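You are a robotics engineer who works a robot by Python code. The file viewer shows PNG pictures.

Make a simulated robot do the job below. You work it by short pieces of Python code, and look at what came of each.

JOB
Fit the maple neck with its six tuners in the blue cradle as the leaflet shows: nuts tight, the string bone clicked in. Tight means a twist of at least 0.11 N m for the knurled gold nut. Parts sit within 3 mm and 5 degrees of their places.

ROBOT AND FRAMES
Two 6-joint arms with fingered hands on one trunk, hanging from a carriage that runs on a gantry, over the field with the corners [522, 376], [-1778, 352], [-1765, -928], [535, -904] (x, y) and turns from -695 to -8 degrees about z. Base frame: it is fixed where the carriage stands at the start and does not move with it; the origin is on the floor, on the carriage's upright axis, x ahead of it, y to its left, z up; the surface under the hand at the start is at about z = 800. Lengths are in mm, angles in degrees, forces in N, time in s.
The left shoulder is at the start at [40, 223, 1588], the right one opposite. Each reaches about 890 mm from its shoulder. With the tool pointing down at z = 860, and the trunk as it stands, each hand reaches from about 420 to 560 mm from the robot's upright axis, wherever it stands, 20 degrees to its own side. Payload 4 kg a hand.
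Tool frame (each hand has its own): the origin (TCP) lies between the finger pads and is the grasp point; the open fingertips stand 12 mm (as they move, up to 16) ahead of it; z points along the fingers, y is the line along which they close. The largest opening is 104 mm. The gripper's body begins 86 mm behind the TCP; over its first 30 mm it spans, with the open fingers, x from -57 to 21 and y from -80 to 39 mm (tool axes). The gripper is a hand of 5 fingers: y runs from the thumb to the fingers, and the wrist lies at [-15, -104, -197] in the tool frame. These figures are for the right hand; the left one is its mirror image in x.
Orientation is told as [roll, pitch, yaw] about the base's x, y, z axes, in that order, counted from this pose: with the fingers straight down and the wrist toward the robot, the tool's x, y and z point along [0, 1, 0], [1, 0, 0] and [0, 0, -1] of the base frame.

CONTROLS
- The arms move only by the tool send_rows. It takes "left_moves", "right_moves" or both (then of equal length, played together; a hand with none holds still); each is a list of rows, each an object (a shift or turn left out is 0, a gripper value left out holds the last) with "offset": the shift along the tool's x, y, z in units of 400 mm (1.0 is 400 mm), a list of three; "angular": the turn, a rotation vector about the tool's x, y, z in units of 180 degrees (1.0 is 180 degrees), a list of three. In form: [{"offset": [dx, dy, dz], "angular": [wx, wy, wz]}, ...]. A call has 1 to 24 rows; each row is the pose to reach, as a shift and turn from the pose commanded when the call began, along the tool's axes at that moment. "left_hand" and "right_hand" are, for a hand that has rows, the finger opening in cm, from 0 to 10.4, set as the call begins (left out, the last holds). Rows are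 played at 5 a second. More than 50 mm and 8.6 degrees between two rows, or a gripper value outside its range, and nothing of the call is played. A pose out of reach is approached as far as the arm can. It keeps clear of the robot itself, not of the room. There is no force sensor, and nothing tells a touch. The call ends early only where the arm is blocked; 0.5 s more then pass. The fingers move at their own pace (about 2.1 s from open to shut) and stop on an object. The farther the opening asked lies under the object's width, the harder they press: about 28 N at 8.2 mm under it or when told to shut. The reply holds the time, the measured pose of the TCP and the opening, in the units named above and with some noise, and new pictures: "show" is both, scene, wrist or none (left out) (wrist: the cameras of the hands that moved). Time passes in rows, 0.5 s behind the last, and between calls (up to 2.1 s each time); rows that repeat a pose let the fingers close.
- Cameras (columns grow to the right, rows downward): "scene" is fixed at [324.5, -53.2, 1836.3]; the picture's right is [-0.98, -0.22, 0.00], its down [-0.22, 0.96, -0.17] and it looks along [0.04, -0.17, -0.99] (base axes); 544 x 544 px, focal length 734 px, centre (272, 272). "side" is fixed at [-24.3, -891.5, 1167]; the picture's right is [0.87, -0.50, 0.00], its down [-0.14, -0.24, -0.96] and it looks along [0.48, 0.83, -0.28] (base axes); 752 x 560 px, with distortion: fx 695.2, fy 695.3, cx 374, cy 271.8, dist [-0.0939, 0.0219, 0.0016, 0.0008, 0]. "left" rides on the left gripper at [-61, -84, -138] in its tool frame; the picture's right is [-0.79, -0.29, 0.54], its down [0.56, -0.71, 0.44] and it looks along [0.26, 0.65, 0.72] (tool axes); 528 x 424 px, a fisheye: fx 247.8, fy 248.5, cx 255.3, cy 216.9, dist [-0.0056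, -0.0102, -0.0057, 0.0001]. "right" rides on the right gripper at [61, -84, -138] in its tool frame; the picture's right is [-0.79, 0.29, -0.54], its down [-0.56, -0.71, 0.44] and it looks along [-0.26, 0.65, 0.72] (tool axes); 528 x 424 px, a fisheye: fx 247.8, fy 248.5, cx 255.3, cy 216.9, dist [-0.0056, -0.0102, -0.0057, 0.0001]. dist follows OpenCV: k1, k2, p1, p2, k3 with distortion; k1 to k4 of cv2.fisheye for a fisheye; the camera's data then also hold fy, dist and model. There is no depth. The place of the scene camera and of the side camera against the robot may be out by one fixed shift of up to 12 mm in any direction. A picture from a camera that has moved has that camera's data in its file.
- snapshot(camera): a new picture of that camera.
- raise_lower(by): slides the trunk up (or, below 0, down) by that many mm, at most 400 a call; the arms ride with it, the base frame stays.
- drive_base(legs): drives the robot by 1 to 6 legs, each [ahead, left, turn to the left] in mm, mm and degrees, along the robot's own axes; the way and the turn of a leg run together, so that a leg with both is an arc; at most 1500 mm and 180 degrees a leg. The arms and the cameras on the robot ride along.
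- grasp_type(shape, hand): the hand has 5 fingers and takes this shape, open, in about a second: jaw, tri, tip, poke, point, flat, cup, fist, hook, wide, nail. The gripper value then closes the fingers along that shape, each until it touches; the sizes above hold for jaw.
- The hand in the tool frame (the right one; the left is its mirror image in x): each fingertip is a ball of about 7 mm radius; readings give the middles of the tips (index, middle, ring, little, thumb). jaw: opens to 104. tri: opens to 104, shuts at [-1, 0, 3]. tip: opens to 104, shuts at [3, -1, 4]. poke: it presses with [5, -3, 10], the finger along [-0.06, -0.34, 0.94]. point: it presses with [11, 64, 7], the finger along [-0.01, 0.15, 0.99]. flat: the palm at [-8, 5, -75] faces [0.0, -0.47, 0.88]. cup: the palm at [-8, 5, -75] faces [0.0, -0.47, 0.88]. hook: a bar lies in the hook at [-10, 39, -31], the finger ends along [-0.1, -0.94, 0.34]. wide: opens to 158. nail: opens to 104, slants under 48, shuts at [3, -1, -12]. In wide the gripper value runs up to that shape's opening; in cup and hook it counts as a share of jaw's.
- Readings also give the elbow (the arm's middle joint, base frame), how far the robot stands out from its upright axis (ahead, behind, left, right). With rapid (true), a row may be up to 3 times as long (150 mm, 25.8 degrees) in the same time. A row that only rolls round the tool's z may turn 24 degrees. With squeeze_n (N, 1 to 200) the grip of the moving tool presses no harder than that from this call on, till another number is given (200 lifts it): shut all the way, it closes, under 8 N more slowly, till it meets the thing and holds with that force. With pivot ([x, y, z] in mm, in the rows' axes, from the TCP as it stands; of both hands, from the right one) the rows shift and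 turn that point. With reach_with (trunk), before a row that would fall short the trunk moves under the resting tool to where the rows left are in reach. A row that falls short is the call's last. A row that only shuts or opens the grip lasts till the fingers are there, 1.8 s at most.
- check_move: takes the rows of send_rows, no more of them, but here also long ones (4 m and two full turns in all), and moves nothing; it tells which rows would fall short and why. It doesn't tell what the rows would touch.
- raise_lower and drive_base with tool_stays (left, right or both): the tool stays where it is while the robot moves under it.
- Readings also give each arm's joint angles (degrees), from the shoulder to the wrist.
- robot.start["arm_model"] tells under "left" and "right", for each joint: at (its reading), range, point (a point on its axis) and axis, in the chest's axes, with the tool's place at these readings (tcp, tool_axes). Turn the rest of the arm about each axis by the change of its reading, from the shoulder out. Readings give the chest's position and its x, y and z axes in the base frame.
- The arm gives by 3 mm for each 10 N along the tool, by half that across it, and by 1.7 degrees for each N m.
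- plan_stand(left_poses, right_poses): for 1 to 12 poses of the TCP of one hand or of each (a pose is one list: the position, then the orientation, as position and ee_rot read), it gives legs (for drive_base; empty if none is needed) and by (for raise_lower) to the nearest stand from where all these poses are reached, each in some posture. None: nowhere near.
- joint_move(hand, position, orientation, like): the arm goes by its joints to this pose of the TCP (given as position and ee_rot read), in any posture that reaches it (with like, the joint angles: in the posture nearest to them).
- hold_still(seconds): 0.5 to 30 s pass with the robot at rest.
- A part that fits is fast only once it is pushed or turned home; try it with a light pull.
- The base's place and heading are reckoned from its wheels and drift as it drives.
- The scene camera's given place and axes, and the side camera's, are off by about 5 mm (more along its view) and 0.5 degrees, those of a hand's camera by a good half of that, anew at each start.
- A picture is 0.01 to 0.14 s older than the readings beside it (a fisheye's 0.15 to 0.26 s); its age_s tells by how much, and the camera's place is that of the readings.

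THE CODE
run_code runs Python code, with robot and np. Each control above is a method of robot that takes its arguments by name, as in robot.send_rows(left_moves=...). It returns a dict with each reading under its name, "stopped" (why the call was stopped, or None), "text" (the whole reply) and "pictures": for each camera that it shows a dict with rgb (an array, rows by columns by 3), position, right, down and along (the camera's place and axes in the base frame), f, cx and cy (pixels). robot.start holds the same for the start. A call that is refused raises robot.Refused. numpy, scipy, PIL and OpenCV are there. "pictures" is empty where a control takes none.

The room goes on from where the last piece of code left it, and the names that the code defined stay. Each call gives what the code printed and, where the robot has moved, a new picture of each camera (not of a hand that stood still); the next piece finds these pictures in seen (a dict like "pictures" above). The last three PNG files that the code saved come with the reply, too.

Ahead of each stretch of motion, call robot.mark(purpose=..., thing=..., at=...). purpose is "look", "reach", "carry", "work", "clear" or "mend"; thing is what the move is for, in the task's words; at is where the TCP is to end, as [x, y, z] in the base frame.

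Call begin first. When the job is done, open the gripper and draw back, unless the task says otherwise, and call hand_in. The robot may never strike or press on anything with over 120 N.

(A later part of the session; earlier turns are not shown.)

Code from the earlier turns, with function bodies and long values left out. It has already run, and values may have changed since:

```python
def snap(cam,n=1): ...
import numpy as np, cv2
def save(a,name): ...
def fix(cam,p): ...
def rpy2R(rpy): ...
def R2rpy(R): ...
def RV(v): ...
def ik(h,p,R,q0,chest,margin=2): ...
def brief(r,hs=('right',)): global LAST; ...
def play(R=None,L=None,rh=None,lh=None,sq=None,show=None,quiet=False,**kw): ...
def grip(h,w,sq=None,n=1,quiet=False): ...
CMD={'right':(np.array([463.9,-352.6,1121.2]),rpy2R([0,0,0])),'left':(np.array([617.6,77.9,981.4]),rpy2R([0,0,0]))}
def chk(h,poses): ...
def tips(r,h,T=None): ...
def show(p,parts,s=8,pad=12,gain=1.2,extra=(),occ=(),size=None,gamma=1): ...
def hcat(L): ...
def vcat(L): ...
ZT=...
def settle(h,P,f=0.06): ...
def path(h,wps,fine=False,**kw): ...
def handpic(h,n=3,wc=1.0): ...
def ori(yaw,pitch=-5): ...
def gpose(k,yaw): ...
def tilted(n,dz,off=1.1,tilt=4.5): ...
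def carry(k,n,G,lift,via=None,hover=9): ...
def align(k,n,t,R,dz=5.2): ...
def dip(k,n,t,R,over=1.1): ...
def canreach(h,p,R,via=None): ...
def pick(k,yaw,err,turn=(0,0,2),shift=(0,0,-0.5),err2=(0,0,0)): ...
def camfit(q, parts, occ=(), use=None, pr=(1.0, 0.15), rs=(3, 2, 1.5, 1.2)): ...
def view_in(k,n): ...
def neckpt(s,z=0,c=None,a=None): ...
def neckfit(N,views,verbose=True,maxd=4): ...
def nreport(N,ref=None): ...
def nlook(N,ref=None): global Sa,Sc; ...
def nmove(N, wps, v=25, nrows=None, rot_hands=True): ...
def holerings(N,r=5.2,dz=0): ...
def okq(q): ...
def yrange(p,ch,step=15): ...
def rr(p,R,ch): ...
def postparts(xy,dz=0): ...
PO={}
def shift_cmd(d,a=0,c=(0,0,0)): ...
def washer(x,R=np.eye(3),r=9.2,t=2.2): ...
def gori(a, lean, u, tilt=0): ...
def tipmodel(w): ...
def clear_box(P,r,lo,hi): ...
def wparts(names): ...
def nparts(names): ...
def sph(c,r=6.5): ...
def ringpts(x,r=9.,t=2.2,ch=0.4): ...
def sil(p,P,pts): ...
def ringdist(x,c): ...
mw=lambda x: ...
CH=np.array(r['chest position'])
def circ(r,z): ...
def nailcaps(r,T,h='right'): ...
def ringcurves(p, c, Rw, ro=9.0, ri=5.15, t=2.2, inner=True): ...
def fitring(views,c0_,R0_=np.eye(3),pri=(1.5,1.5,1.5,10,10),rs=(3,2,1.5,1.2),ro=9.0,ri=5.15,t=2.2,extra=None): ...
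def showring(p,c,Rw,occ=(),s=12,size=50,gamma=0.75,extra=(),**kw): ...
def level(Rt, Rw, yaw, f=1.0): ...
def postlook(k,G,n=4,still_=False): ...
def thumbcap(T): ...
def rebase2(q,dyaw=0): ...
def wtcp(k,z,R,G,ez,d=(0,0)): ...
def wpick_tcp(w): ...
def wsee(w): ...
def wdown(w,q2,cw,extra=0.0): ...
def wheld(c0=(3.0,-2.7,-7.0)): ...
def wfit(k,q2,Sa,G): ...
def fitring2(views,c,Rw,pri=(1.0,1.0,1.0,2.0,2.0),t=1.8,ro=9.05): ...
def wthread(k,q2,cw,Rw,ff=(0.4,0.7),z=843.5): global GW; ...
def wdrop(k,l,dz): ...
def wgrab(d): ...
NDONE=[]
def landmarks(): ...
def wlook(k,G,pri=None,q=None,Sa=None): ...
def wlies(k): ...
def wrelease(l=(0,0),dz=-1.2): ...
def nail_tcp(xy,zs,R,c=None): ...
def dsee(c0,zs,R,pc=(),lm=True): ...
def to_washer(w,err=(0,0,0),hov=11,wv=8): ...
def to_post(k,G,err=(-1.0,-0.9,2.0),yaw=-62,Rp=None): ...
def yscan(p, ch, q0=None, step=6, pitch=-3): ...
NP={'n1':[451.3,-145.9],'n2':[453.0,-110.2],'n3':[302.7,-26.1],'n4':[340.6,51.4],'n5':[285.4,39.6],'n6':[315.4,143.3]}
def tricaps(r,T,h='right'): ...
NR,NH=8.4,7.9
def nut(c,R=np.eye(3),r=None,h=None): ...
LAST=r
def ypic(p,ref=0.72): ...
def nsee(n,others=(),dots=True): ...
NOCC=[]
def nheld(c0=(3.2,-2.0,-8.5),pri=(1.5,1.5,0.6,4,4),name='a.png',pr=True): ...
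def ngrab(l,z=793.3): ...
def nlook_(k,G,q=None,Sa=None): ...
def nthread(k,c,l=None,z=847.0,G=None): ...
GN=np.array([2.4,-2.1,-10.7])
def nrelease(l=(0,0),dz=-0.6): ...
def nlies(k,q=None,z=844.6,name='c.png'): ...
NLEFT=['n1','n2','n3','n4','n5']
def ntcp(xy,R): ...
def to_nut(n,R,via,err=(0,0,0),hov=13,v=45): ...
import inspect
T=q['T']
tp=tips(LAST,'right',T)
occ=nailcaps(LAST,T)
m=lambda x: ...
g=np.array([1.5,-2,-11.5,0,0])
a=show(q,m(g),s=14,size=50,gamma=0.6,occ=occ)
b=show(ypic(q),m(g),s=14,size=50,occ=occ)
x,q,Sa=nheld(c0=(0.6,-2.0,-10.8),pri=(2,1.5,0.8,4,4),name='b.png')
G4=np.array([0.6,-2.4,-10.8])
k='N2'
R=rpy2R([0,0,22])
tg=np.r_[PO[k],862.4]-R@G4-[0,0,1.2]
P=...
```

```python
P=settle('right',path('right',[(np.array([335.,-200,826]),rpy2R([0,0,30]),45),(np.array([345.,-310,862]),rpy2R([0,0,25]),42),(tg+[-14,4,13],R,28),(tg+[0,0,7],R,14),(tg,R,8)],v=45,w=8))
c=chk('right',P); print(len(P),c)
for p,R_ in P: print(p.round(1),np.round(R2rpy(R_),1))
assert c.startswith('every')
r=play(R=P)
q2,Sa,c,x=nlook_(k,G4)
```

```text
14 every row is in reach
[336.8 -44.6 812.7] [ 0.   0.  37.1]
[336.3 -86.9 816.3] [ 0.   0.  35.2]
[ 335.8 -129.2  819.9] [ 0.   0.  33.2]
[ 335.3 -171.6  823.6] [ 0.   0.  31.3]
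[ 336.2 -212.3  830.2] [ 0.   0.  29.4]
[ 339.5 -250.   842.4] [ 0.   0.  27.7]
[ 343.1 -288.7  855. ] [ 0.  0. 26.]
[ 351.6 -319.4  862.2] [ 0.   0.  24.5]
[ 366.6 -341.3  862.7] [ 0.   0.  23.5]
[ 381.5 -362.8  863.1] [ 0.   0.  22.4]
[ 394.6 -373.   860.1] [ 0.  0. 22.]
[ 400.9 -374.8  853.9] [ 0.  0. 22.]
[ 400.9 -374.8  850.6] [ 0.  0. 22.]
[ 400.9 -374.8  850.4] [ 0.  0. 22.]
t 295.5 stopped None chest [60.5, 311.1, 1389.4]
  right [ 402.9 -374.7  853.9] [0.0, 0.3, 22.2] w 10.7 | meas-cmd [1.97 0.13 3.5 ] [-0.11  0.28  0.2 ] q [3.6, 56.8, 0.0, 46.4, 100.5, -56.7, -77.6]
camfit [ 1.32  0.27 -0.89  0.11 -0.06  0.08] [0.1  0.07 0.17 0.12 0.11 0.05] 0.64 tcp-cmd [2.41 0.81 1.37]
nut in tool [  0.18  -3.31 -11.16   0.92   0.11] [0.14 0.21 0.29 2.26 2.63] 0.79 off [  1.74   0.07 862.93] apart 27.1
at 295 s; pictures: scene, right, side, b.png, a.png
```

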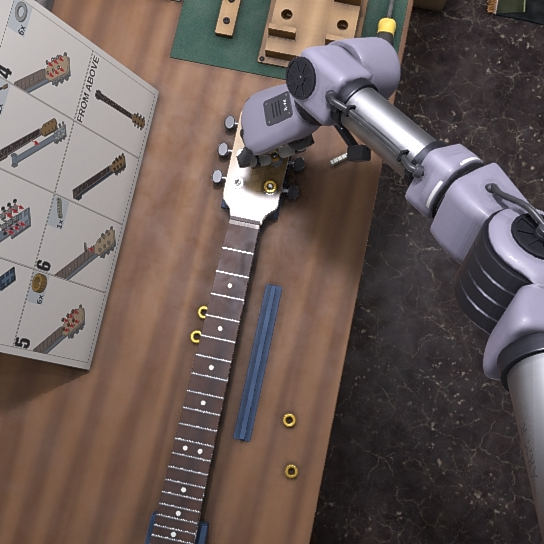

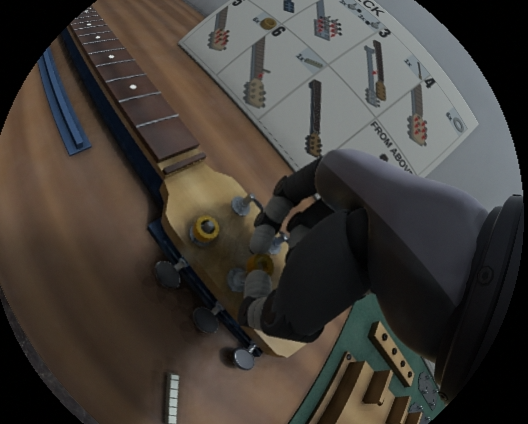

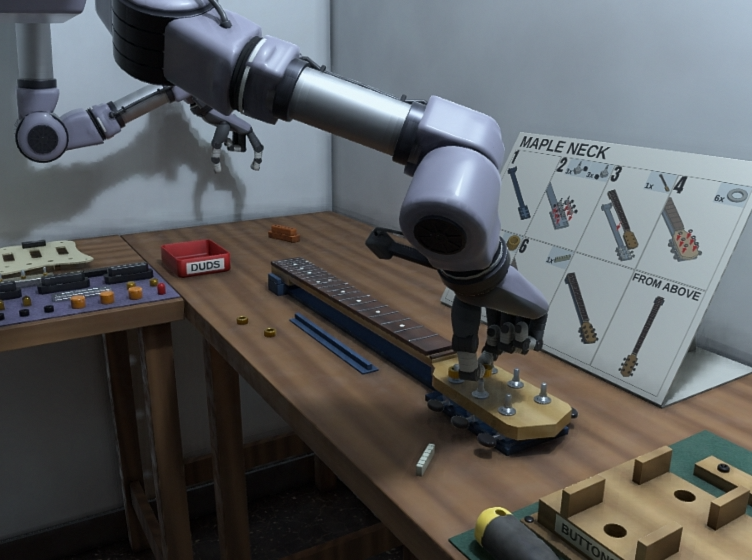

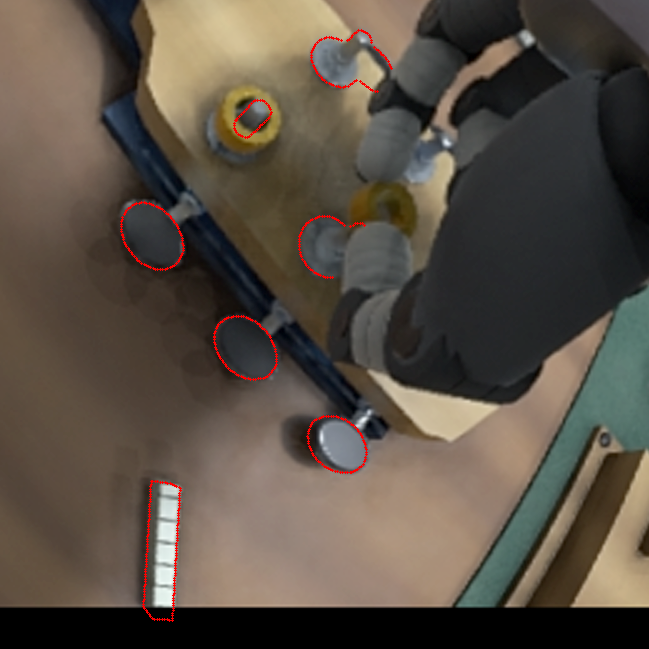

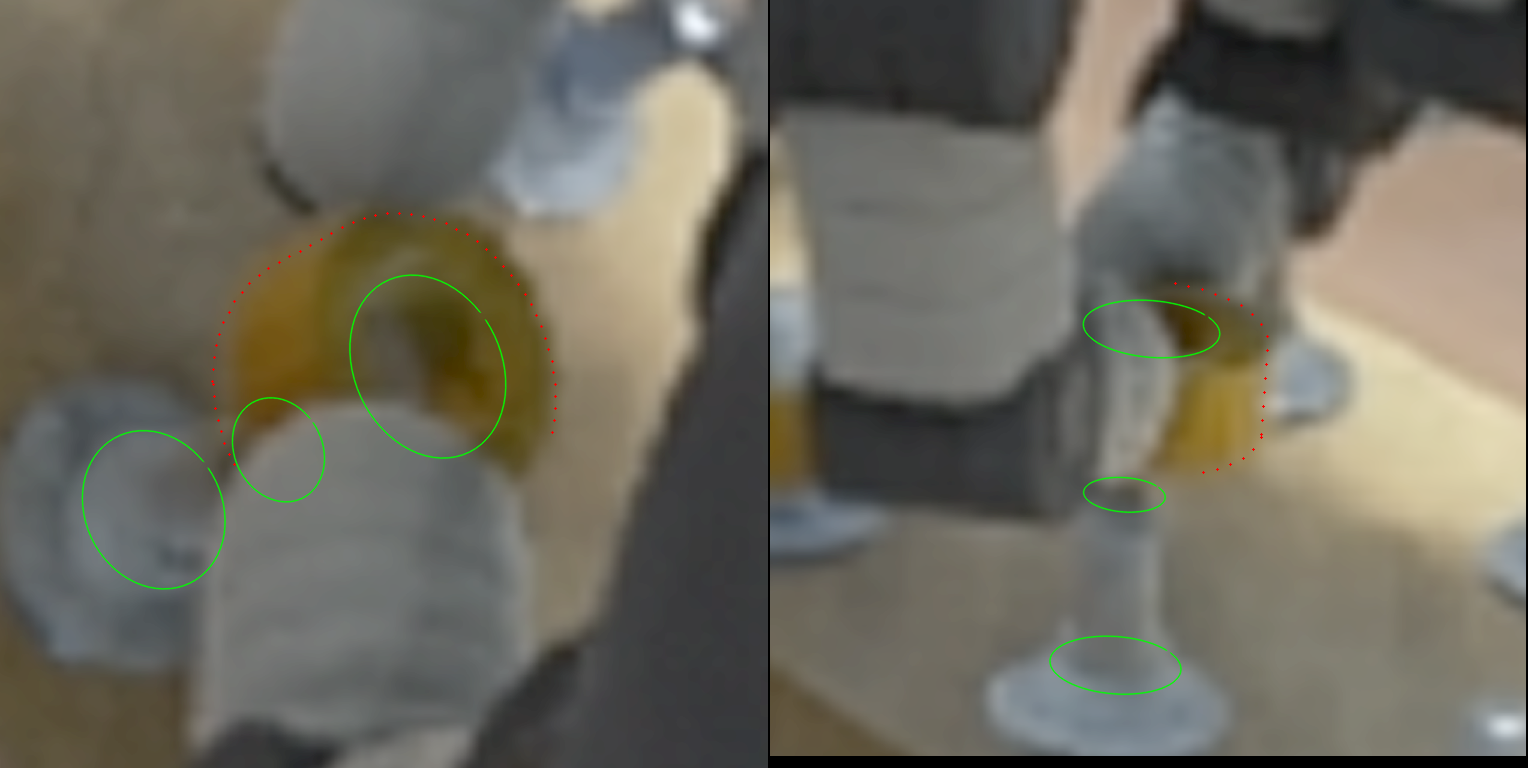

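```python
G4=x[:3].copy()
q2,Sa,c,x=nthread(k,c,l=(-1.6,-0.05),z=847.0,G=G4)
```

```text
t 296.7 stopped None chest [60.5, 311.2, 1389.4]
  right [ 401.2 -375.3  837.8] [0.0, 0.3, 22.2] w 10.7 | meas-cmd [ 1.87 -0.42  3.33] [-0.11  0.28  0.2 ] q [8.8, 54.2, 0.0, 39.0, 98.3, -58.5, -82.6]
camfit [ 0.53 -0.15  0.57  0.2  -0.07  0.03] [0.08 0.05 0.15 0.12 0.1  0.05] 0.64 tcp-cmd [ 0.98 -0.5   2.28]
nut in tool [  0.07  -3.59 -12.27   8.01   5.12] [0.13 0.21 0.25 2.43 2.01] 0.87 off [ -1.51  -1.52 849.02] apart 27.1
at 297 s; pictures: scene, right, side, b.png, a.png
```

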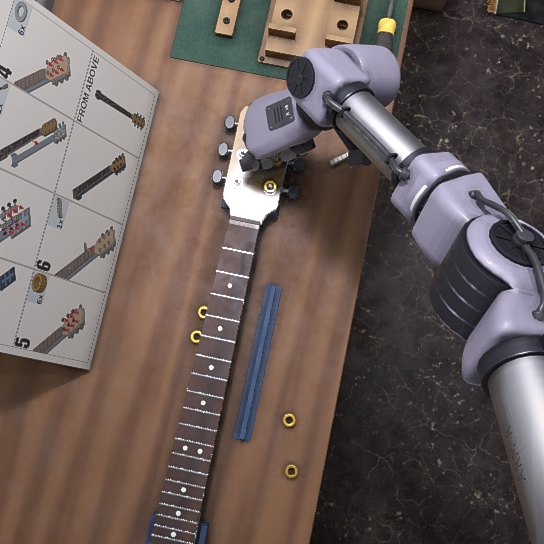

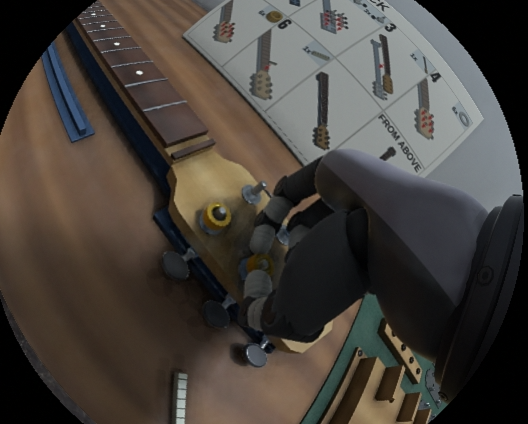

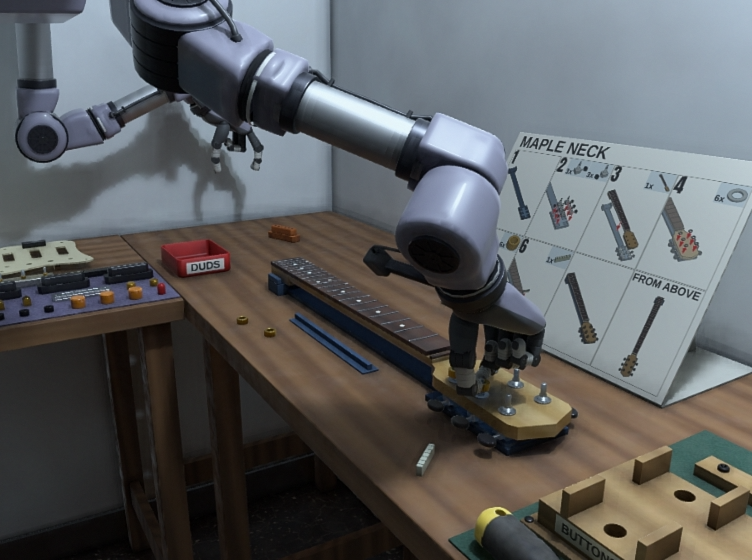

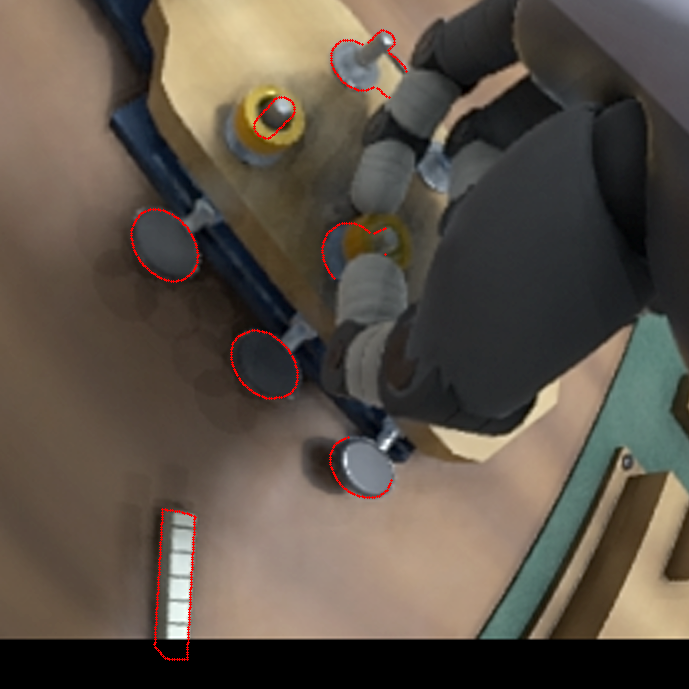

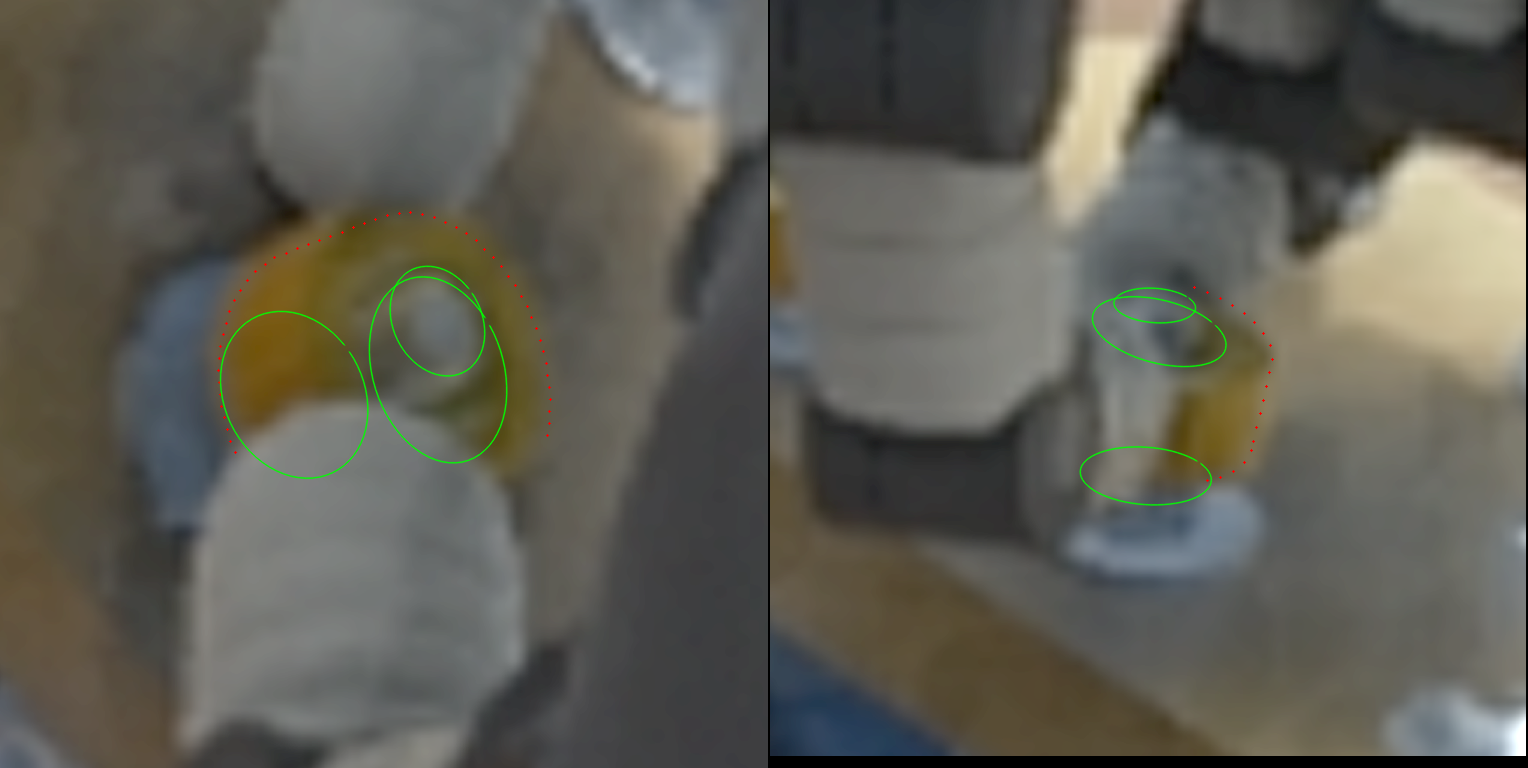

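```python
nrelease(l=(0.6,0.9),dz=-3.2)
NDONE.append('N2'); NLEFT.remove('n4')
q=handpic('right',5); q2=camfit(q,landmarks(),nailcaps(LAST,q['T'])+thumbcap(q['T']),pr=(2,0.15),rs=(4,3,2,1.5,1.2))
x=nlies('N2',q2); brief(LAST)
```

```text
camfit [-0.36 -0.3  -1.06  0.2  -0.19  0.17] [0.11 0.08 0.18 0.12 0.11 0.05] 0.66 tcp-cmd [-0.32 -1.07 -0.21]
nut N2 z 845.09 [ 0.5  -0.83  0.49 -4.58  5.31] [0.18 0.11 0.24 1.94 1.55] 0.71
t 300.3 stopped None chest [60.5, 311.3, 1389.4]
  right [ 400.  -376.1  860.8] [-0.1, 0.0, 22.0] w 26.9 | meas-cmd [ 0.07 -2.12  1.53] [-0.09 -0.04  0.  ] q [0.0, 58.6, 0.0, 49.9, 103.4, -55.2, -76.2]
at 300 s; pictures: scene, right, side, c.png
```

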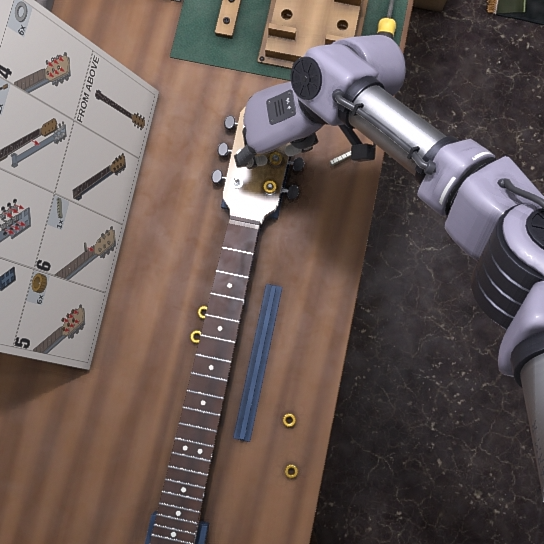

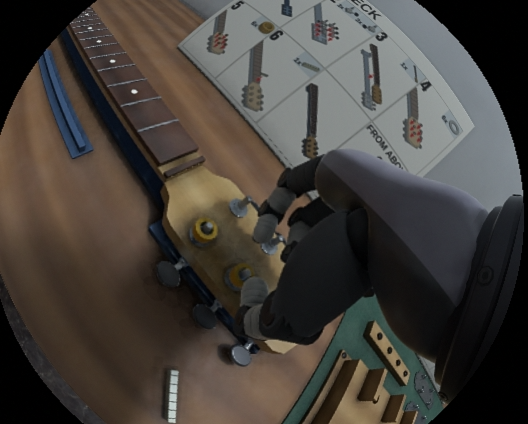

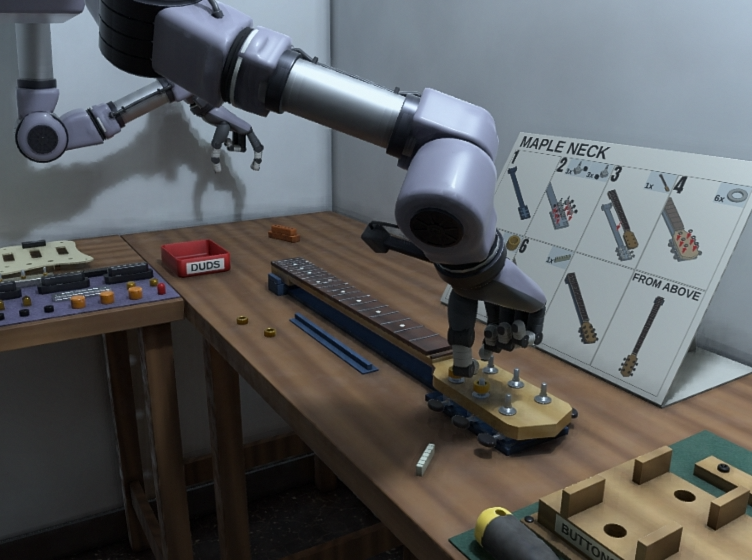

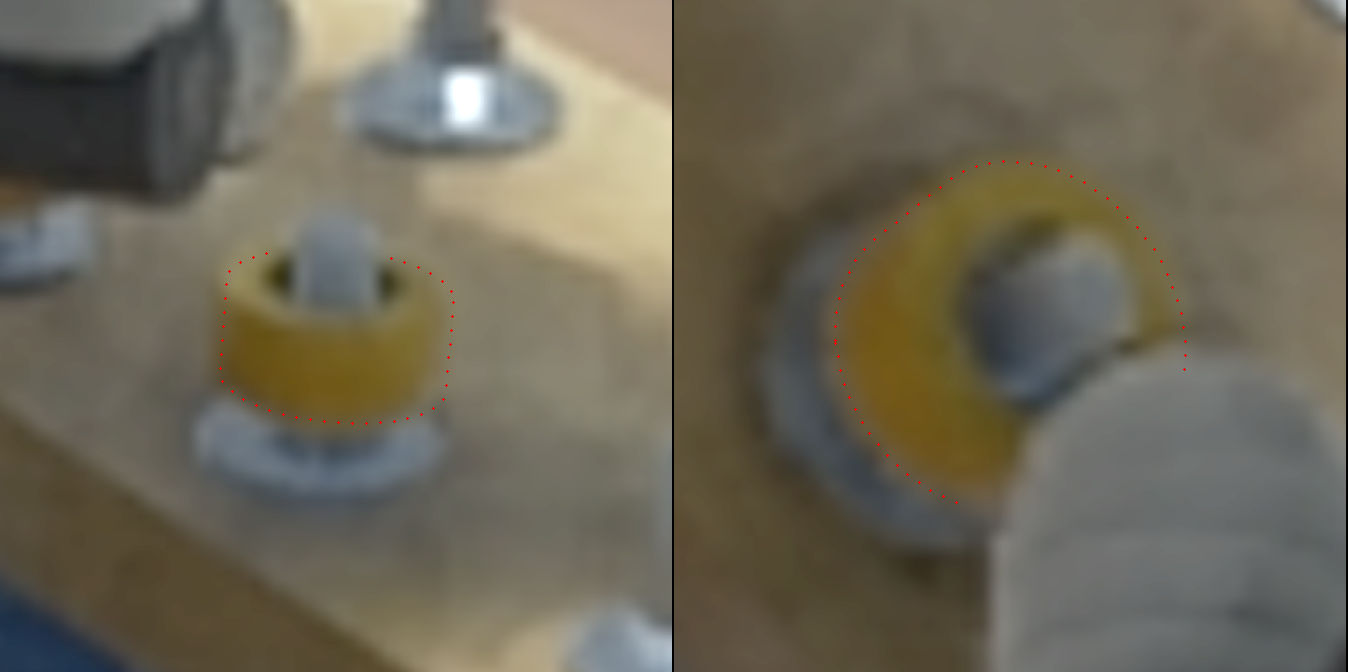

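```python
print(LAST['right_fingertips'], [k for k in LAST.keys()])
print(NOCC)
qn=np.array(LAST['right_joints']) if 'right_joints' in LAST else None; print(qn)
```

```text
[[7.9, 19.0, -12.2], [-9.7, -4.1, -46.7], [-26.3, -7.1, -55.0], [-41.8, -9.4, -62.4], [0.7, -21.4, -12.6]] ['stopped', 'text', 'clock', 'left_position', 'left_ee_rot', 'left_gripper_width', 'left_shape', 'left_fingertips', 'left_joint angles', 'left_elbow', 'right_position', 'right_ee_rot', 'right_gripper_width', 'right_shape', 'right_fingertips', 'right_joint angles', 'right_elbow', "right joints allow a turn about the tool's z of", 'trunk travel left (down, up)', 'robot x, y, heading', 'stands out', 'chest position', 'chest axes', 'pictures']
[]
None
at 300 s; pictures: none, as the robot has not moved
```

```python
def handcaps(F):
    F=np.array(F,float); i,t=F[0],F[4]
    return {'itip':(i,i+[0.5,14,-5],7.3),'imid':(i+[0.5,14,-5],i+[1.5,28,-25],8.3),'iprox':(i+[1.5,28,-25],np.array([11,35,-80.]),9),
            'ttip':(t,t+[-1.5,-18,-7],8.3),'tprox':(t+[-1.5,-18,-7],t+[-3,-27,-38],10.5),'tmeta':(t+[-3,-27,-50],np.array([-5,-28,-95.]),18),
            'mid':(np.array([-10,28,-35.]),F[1]+[0,8,11],9),'ring':(np.array([-31,18,-37.]),F[2]+[0,6,12],9),'lit':(np.array([-49,9,-50.]),F[3],9)}
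def boxd(P,lo,hi): return np.linalg.norm(np.maximum(0,np.maximum(np.array(lo)-P,P-np.array(hi))),axis=-1)
def clear(p,R,F,obs,skip=()):
    out={}
    for n,(a,b,r_) in handcaps(F).items():
        if n in skip: continue
        P=p+(a+np.linspace(0,1,15)[:,None]*(b-a))@R.T
        out[n]=round(float(min(o(P).min() for o in obs)-r_),1)
    return out
neckobs=[lambda P:boxd(P,[400,-270,828],[444,190,846]),lambda P:boxd(P,[404,-270,800],[440,190,832])]
def postobs(skip=()): return [lambda P,k_=k_:np.hypot(np.linalg.norm(P[:,:2]-PO[k_],axis=1),np.maximum(0,P[:,2]-851))-3 for k_ in PO if k_ not in skip]+[lambda P,k_=k_:np.hypot(np.maximum(0,np.linalg.norm(P[:,:2]-PO[k_],axis=1)-8.4),np.maximum(0,P[:,2]-849)) for k_ in NDONE if k_ not in skip]
Fo=LAST['right_fingertips']; Fc=[[7.2,10.8,-12.3]]+Fo[1:4]+[[0.7,-15.8,-13.1]]
U=np.array([0.2,0.98,0])
for n in ['n2','n1']:
  for a in (90,94,98):
    for lean in(0,-5,-8,-11):
        R=gori(a,lean,U); p=ntcp(NP[n],R); c=clear(p,R,Fo,neckobs)
        print(n,a,lean,np.round(R2rpy(R),1),{k:v for k,v in c.items() if k[0] in 'it'},'table',round((p+R@np.array([-10,28,-35.]))[2]-9-ZT,1))
q0=np.array(LAST['right_joint angles'])
for k in ('F3','F2','F1'):
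    for yaw in (20,30,40,50,60,70):
        R=rpy2R([0,0,yaw]); p=np.r_[PO[k],845]-R@GN; qq,e=ik('right',p,R,q0,CH); c=clear(p,R,Fo,postobs([k]))
        print(k,yaw,np.round(qq),round(e,1),c)
```

```text
n2 90 0 [ 0.   0.  78.5] {'itip': 5.2, 'imid': 4.0, 'iprox': 2.3, 'ttip': 1.1, 'tprox': -5.4, 'tmeta': -5.9} table 18.7
n2 90 -5 [ 4.9  1.  78.5] {'itip': 5.4, 'imid': 5.9, 'iprox': 5.9, 'ttip': 1.9, 'tprox': -3.3, 'tmeta': -3.3} table 17.0
n2 90 -8 [ 7.8  1.6 78.6] {'itip': 5.5, 'imid': 7.0, 'iprox': 7.3, 'ttip': 2.4, 'tprox': -2.1, 'tmeta': -1.5} table 15.8
n2 90 -11 [10.8  2.2 78.7] {'itip': 5.5, 'imid': 7.8, 'iprox': 8.7, 'ttip': 2.9, 'tprox': -1.0, 'tmeta': 0.5} table 14.7
n2 94 0 [ 0.   0.  82.5] {'itip': 3.7, 'imid': 0.8, 'iprox': -0.9, 'ttip': 3.7, 'tprox': -2.4, 'tmeta': -4.3} table 18.7
n2 94 -5 [ 4.9  1.  82.5] {'itip': 3.9, 'imid': 2.7, 'iprox': 2.5, 'ttip': 4.5, 'tprox': -0.4, 'tmeta': -1.0} table 17.0
n2 94 -8 [ 7.8  1.6 82.6] {'itip': 3.9, 'imid': 3.9, 'iprox': 3.9, 'ttip': 4.9, 'tprox': 0.7, 'tmeta': 1.0} table 15.8
n2 94 -11 [10.8  2.2 82.7] {'itip': 4.0, 'imid': 5.0, 'iprox': 5.2, 'ttip': 5.0, 'tprox': 1.8, 'tmeta': 3.2} table 14.7
n2 98 0 [ 0.   0.  86.5] {'itip': 2.2, 'imid': -2.6, 'iprox': -4.0, 'ttip': 5.9, 'tprox': 0.5, 'tmeta': -2.1} table 18.7
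n2 98 -5 [ 4.9  1.  86.5] {'itip': 2.4, 'imid': -0.5, 'iprox': -1.0, 'ttip': 6.1, 'tprox': 2.5, 'tmeta': 1.5} table 17.0
n2 98 -8 [ 7.8  1.6 86.6] {'itip': 2.4, 'imid': 0.6, 'iprox': 0.4, 'ttip': 6.2, 'tprox': 3.5, 'tmeta': 3.7} table 15.8
n2 98 -11 [10.8  2.2 86.7] {'itip': 2.5, 'imid': 1.8, 'iprox': 1.7, 'ttip': 6.3, 'tprox': 4.5, 'tmeta': 6.0} table 14.7
n1 90 0 [ 0.   0.  78.5] {'itip': 3.5, 'imid': 2.3, 'iprox': 0.6, 'ttip': -0.6, 'tprox': -7.1, 'tmeta': -6.5} table 18.7
n1 90 -5 [ 4.9  1.  78.5] {'itip': 3.7, 'imid': 4.2, 'iprox': 4.2, 'ttip': 0.2, 'tprox': -5.0, 'tmeta': -4.4} table 17.0
n1 90 -8 [ 7.8  1.6 78.6] {'itip': 3.8, 'imid': 5.3, 'iprox': 5.6, 'ttip': 0.7, 'tprox': -3.8, 'tmeta': -2.7} table 15.8
n1 90 -11 [10.8  2.2 78.7] {'itip': 3.8, 'imid': 6.1, 'iprox': 7.0, 'ttip': 1.2, 'tprox': -2.6, 'tmeta': -0.9} table 14.7
n1 94 0 [ 0.   0.  82.5] {'itip': 2.0, 'imid': -0.9, 'iprox': -2.6, 'ttip': 2.0, 'tprox': -4.1, 'tmeta': -5.2} table 18.7
n1 94 -5 [ 4.9  1.  82.5] {'itip': 2.2, 'imid': 1.0, 'iprox': 0.8, 'ttip': 2.8, 'tprox': -2.1, 'tmeta': -2.3} table 17.0
n1 94 -8 [ 7.8  1.6 82.6] {'itip': 2.2, 'imid': 2.2, 'iprox': 2.2, 'ttip': 3.2, 'tprox': -0.9, 'tmeta': -0.3} table 15.8
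n1 94 -11 [10.8  2.2 82.7] {'itip': 2.3, 'imid': 3.3, 'iprox': 3.5, 'ttip': 3.3, 'tprox': 0.1, 'tmeta': 1.7} table 14.7
n1 98 0 [ 0.   0.  86.5] {'itip': 0.5, 'imid': -4.3, 'iprox': -5.7, 'ttip': 4.2, 'tprox': -1.2, 'tmeta': -3.3} table 18.7
n1 98 -5 [ 4.9  1.  86.5] {'itip': 0.7, 'imid': -2.2, 'iprox': -2.7, 'ttip': 4.4, 'tprox': 0.8, 'tmeta': 0.1} table 17.0
n1 98 -8 [ 7.8  1.6 86.6] {'itip': 0.7, 'imid': -1.0, 'iprox': -1.3, 'ttip': 4.5, 'tprox': 1.8, 'tmeta': 2.3} table 15.8
n1 98 -11 [10.8  2.2 86.7] {'itip': 0.8, 'imid': 0.1, 'iprox': 0.0, 'ttip': 4.6, 'tprox': 2.9, 'tmeta': 4.5} table 14.7
F3 20 [  6.  51.   0.  52.  90. -52. -68.] 0.0 {'itip': 46.7, 'imid': 55.6, 'iprox': 68.9, 'ttip': 5.1, 'tprox': 2.9, 'tmeta': 29.4, 'mid': 26.8, 'ring': 20.1, 'lit': 30.9}
F3 30 [ 16.  49.   0.  39.  89. -63. -84.] 0.0 {'itip': 48.9, 'imid': 58.7, 'iprox': 72.6, 'ttip': 10.8, 'tprox': 8.6, 'tmeta': 28.3, 'mid': 28.8, 'ring': 22.9, 'lit': 34.8}
F3 40 [  30.   47.    0.   22.   82.  -71. -101.] 5.8 {'itip': 47.4, 'imid': 59.3, 'iprox': 74.7, 'ttip': 10.3, 'tprox': 8.1, 'tmeta': 28.1, 'mid': 30.8, 'ring': 26.3, 'lit': 38.7}
F3 50 [  31.   47.    0.   22.   79.  -76. -108.] 17.2 {'itip': 44.8, 'imid': 56.1, 'iprox': 71.1, 'ttip': 12.4, 'tprox': 10.2, 'tmeta': 29.7, 'mid': 32.9, 'ring': 30.0, 'lit': 42.5}
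F3 60 [  33.   46.    0.   22.   75.  -80. -114.] 27.7 {'itip': 42.0, 'imid': 52.3, 'iprox': 66.9, 'ttip': 7.2, 'tprox': 5.0, 'tmeta': 28.9, 'mid': 35.1, 'ring': 34.0, 'lit': 46.6}
F3 70 [  34.   46.    0.   22.   71.  -85. -121.] 37.0 {'itip': 38.8, 'imid': 48.0, 'iprox': 62.1, 'ttip': 0.8, 'tprox': -1.4, 'tmeta': 26.5, 'mid': 37.1, 'ring': 38.0, 'lit': 51.0}
F2 20 [ 28.  49.   0.  22.  86. -60. -87.] 7.3 {'itip': 24.5, 'imid': 28.4, 'iprox': 40.2, 'ttip': 4.8, 'tprox': 2.6, 'tmeta': 29.3, 'mid': 27.6, 'ring': 20.6, 'lit': 31.1}
F2 30 [ 29.  49.   0.  22.  85. -65. -94.] 19.9 {'itip': 20.8, 'imid': 22.6, 'iprox': 33.9, 'ttip': 10.9, 'tprox': 8.7, 'tmeta': 28.6, 'mid': 29.6, 'ring': 23.5, 'lit': 35.1}
F2 40 [  30.   49.    0.   22.   83.  -70. -101.] 31.9 {'itip': 16.4, 'imid': 16.5, 'iprox': 27.7, 'ttip': 15.9, 'tprox': 13.3, 'tmeta': 28.4, 'mid': 31.7, 'ring': 26.9, 'lit': 39.0}
F2 50 [  31.   49.    0.   22.   79.  -75. -108.] 43.1 {'itip': 11.1, 'imid': 10.3, 'iprox': 21.7, 'ttip': 13.4, 'tprox': 11.4, 'tmeta': 30.0, 'mid': 31.8, 'ring': 30.8, 'lit': 42.9}
F2 60 [  32.   48.    0.   22.   76.  -79. -115.] 53.3 {'itip': 5.1, 'imid': 4.1, 'iprox': 16.3, 'ttip': 7.1, 'tprox': 4.9, 'tmeta': 28.7, 'mid': 26.9, 'ring': 34.8, 'lit': 47.1}
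F2 70 [  34.   48.    0.   22.   71.  -83. -123.] 62.3 {'itip': -0.6, 'imid': -1.8, 'iprox': 12.1, 'ttip': 0.8, 'tprox': -1.4, 'tmeta': 26.4, 'mid': 22.0, 'ring': 38.8, 'lit': 51.6}
F1 20 [ 27.  51.   0.  22.  87. -59. -88.] 34.8 {'itip': 25.0, 'imid': 28.6, 'iprox': 40.1, 'ttip': 9.6, 'tprox': 7.4, 'tmeta': 29.4, 'mid': 43.6, 'ring': 57.4, 'lit': 72.5}
F1 30 [ 28.  51.   0.  22.  85. -64. -95.] 47.2 {'itip': 21.2, 'imid': 22.6, 'iprox': 33.7, 'ttip': 16.0, 'tprox': 13.8, 'tmeta': 33.1, 'mid': 40.7, 'ring': 60.4, 'lit': 76.7}
F1 40 [  29.   51.    0.   22.   83.  -69. -102.] 59.0 {'itip': 16.7, 'imid': 16.5, 'iprox': 27.4, 'ttip': 22.2, 'tprox': 20.3, 'tmeta': 37.6, 'mid': 36.7, 'ring': 57.5, 'lit': 80.0}
F1 50 [  30.   51.    0.   22.   80.  -74. -109.] 70.1 {'itip': 11.3, 'imid': 10.3, 'iprox': 21.3, 'ttip': 27.6, 'tprox': 26.7, 'tmeta': 42.5, 'mid': 32.0, 'ring': 53.4, 'lit': 76.3}
F1 60 [  32.   50.    0.   22.   76.  -78. -116.] 80.1 {'itip': 5.2, 'imid': 4.2, 'iprox': 15.8, 'ttip': 31.9, 'tprox': 32.9, 'tmeta': 47.6, 'mid': 27.0, 'ring': 48.8, 'lit': 72.1}
F1 70 [  33.   50.    0.   22.   72.  -82. -124.] 88.9 {'itip': -0.3, 'imid': -1.7, 'iprox': 11.6, 'ttip': 35.3, 'tprox': 38.8, 'tmeta': 52.7, 'mid': 22.2, 'ring': 43.9, 'lit': 67.5}
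at 300 s; pictures: none, as the robot has not moved
```

```python
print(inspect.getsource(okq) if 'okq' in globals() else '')
CH2=np.array([61,100,1450.])
def scan(p,ch,yaws,Rf=lambda y:rpy2R([0,0,y]),G=GN,q0=[0,30,0,90,30,-60,-30]):
    out=[]
    for y in yaws:
        R=Rf(y); best_=None
        for g in (q0,[-5,35,0,75,5,-60,70],[10,50,0,50,90,-55,-70],[-28,14,0,112,37,-55,-46]):
            qq,e=ik('right',np.array(p)-R@G,R,g,ch)
            if e<1 and qq[5]<0: best_=qq; break
        out.append('%d:%s'%(y,'-' if best_ is None else str(np.round(best_).astype(int).tolist())+('' if okq(best_) else '!')))
    return '\n   '.join(out)
for n in ('n5','n3'):
    for ch in (CH,CH2): print(n,np.round(ch),'\n  ',scan(np.r_[NP[n],805.6],ch,(-70,-40,-15,10,35,60)))
for n in ('n2','n1'): print(n,'\n  ',scan(np.r_[NP[n],805.6],CH2,(96,),lambda a:gori(a,-10,U)))
for k in ('N1','F1'):
    for ch in (CH,CH2): print(k,np.round(ch),'\n  ',scan(np.r_[PO[k],845],ch,(-62,-40,-20,0,15,30,50)))
for k in ('F2','F3'): print(k,'\n  ',scan(np.r_[PO[k],845],CH2,(50,62,75,96),lambda a:gori(a,-10,U)))
```

```text
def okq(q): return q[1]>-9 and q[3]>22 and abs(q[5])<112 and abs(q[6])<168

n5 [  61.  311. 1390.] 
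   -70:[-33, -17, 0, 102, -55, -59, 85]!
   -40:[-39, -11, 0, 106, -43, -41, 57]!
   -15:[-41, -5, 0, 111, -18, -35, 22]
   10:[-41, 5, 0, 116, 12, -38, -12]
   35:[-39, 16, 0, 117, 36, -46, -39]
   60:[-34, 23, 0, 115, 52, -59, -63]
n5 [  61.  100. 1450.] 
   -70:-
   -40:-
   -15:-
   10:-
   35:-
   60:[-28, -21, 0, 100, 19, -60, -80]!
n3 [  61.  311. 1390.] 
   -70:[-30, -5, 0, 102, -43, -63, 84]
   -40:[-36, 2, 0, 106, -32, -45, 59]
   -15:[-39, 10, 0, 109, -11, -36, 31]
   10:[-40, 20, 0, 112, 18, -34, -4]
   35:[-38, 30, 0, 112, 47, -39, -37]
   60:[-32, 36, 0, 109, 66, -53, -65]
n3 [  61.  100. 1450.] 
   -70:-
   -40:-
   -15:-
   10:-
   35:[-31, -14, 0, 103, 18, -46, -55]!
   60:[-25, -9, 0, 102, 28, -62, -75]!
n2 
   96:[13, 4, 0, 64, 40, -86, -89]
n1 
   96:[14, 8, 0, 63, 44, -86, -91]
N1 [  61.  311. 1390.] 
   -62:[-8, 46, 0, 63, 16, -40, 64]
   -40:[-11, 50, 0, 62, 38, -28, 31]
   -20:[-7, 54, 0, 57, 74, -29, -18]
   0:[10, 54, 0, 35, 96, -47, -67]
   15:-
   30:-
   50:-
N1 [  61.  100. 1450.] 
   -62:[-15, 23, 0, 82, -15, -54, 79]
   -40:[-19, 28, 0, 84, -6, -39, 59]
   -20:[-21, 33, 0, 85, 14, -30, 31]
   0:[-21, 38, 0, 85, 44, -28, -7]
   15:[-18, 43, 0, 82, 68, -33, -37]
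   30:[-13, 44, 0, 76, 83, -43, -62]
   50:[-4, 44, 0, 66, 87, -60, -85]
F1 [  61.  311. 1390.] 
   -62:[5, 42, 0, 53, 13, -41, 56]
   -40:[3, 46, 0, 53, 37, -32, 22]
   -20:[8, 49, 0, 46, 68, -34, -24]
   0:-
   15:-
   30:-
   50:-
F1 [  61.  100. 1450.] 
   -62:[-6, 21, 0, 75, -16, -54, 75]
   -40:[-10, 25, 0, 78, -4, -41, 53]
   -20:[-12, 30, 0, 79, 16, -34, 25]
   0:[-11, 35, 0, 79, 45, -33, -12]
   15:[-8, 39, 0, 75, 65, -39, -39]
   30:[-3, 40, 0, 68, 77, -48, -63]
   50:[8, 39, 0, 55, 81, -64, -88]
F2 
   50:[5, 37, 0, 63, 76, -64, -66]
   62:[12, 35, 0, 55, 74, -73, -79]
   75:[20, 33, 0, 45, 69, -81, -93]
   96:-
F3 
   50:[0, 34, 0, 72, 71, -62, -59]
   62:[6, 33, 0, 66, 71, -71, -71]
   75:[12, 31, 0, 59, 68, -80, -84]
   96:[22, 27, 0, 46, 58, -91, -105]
at 300 s; pictures: none, as the robot has not moved
```

```python
R=rpy2R([0,0,8])
q2,x,togo=to_nut('n5',R,[(np.array([372.,-320,870]),rpy2R([0,0,20]),45),(np.array([305.,-40,846]),rpy2R([0,0,10]),45)],hov=9)
```

```text
t 303.7 stopped None chest [60.5, 311.1, 1389.4]
  right [289.2  36.3 804.4] [-0.3, -0.1, 7.8] w 26.9 | meas-cmd [ 1.19 -0.54  1.05] [-0.28 -0.14 -0.2 ] q [-41.7, 4.2, 0.0, 117.3, 8.6, -38.7, -9.1]
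14 [[7.9, 19.0, -12.2], [-9.7, -4.1, -46.7], [-26.3, -7.1, -55.0], [-41.8, -9.4, -62.4], [0.7, -21.4, -12.6]]
pnp 4 [-1.02  0.44 -0.55 -0.03  0.    0.02] rms 0.09 tcp-cmd [-0.26  0.28 -0.33]
nut [285.67  39.83] [0.12 0.1 ] 0.73
to go [ 0.53 -0.04 -8.67] cmd z 803.3544838369264
at 304 s; pictures: scene, right, side, a.png
```

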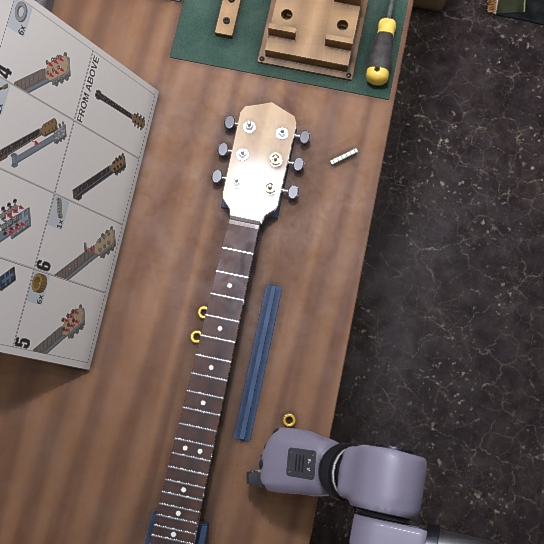

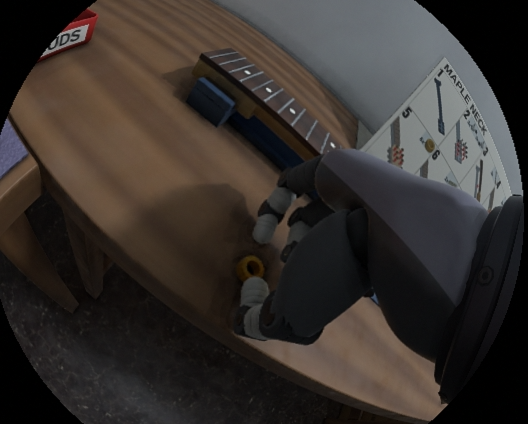

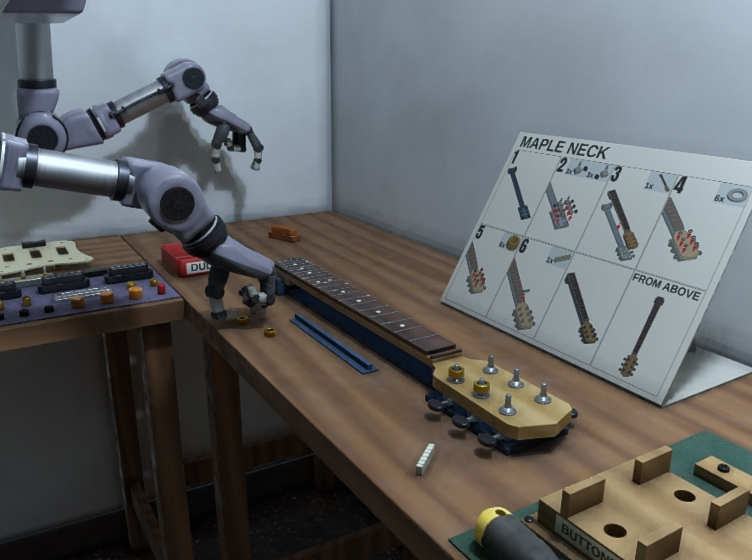

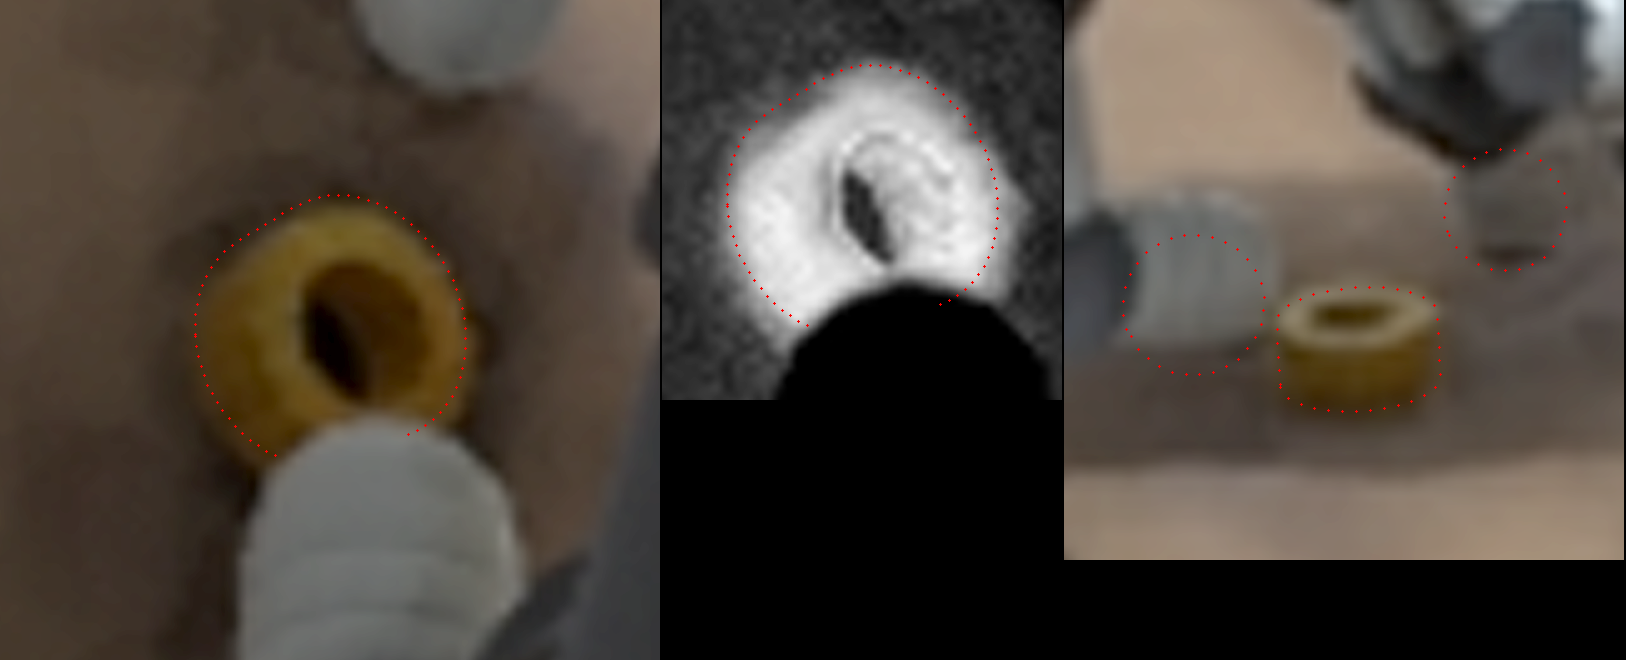

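```python
def ngrab(l,z=793.3):
    p0,R=CMD['right']; l=np.r_[l,0]; dz=z-p0[2]
    r=play(R=[(p0+l*0.8+[0,0,dz*0.45],R),(p0+l+[0,0,dz*0.85],R),(p0+l+[0,0,dz],R)]); print(r['right_fingertips'])
    r=grip('right',0,sq=5,n=4); return nheld(c0=(2.0,-2.2,-10.8),pri=(2,1.5,0.6,4,4),name='b.png')
x,q,Sa=ngrab((0.5,-1.0))
```

```text
t 304.6 stopped None chest [60.5, 311.0, 1389.4]
  right [289.9  35.9 795.3] [-0.2, -0.2, 7.9] w 27.2 | meas-cmd [1.39 0.06 2.  ] [-0.17 -0.23 -0.1 ] q [-41.0, 4.5, 0.0, 115.2, 9.1, -37.2, -9.4]
[[7.9, 19.0, -12.2], [-9.7, -4.1, -46.7], [-26.3, -7.1, -55.0], [-41.8, -9.4, -62.4], [0.7, -21.4, -12.6]]
t 305.9 stopped None chest [60.5, 311.2, 1389.3]
  right [289.7  36.4 794.9] [-0.3, -0.2, 7.7] w 13.4 | meas-cmd [1.19 0.56 1.6 ] [-0.27 -0.24 -0.3 ] q [-41.0, 4.4, 0.0, 115.1, 9.1, -37.2, -9.4]
nut in tool [  2.9   -1.58 -10.78  -2.68  -0.32] [0.24 0.38 0.53 2.33 2.65] 0.86 tips [[6.6, 11.2, -12.9], [0.3, -15.5, -14.1]] apart 27.5 13.4
at 306 s; pictures: scene, right, side, b.png
```

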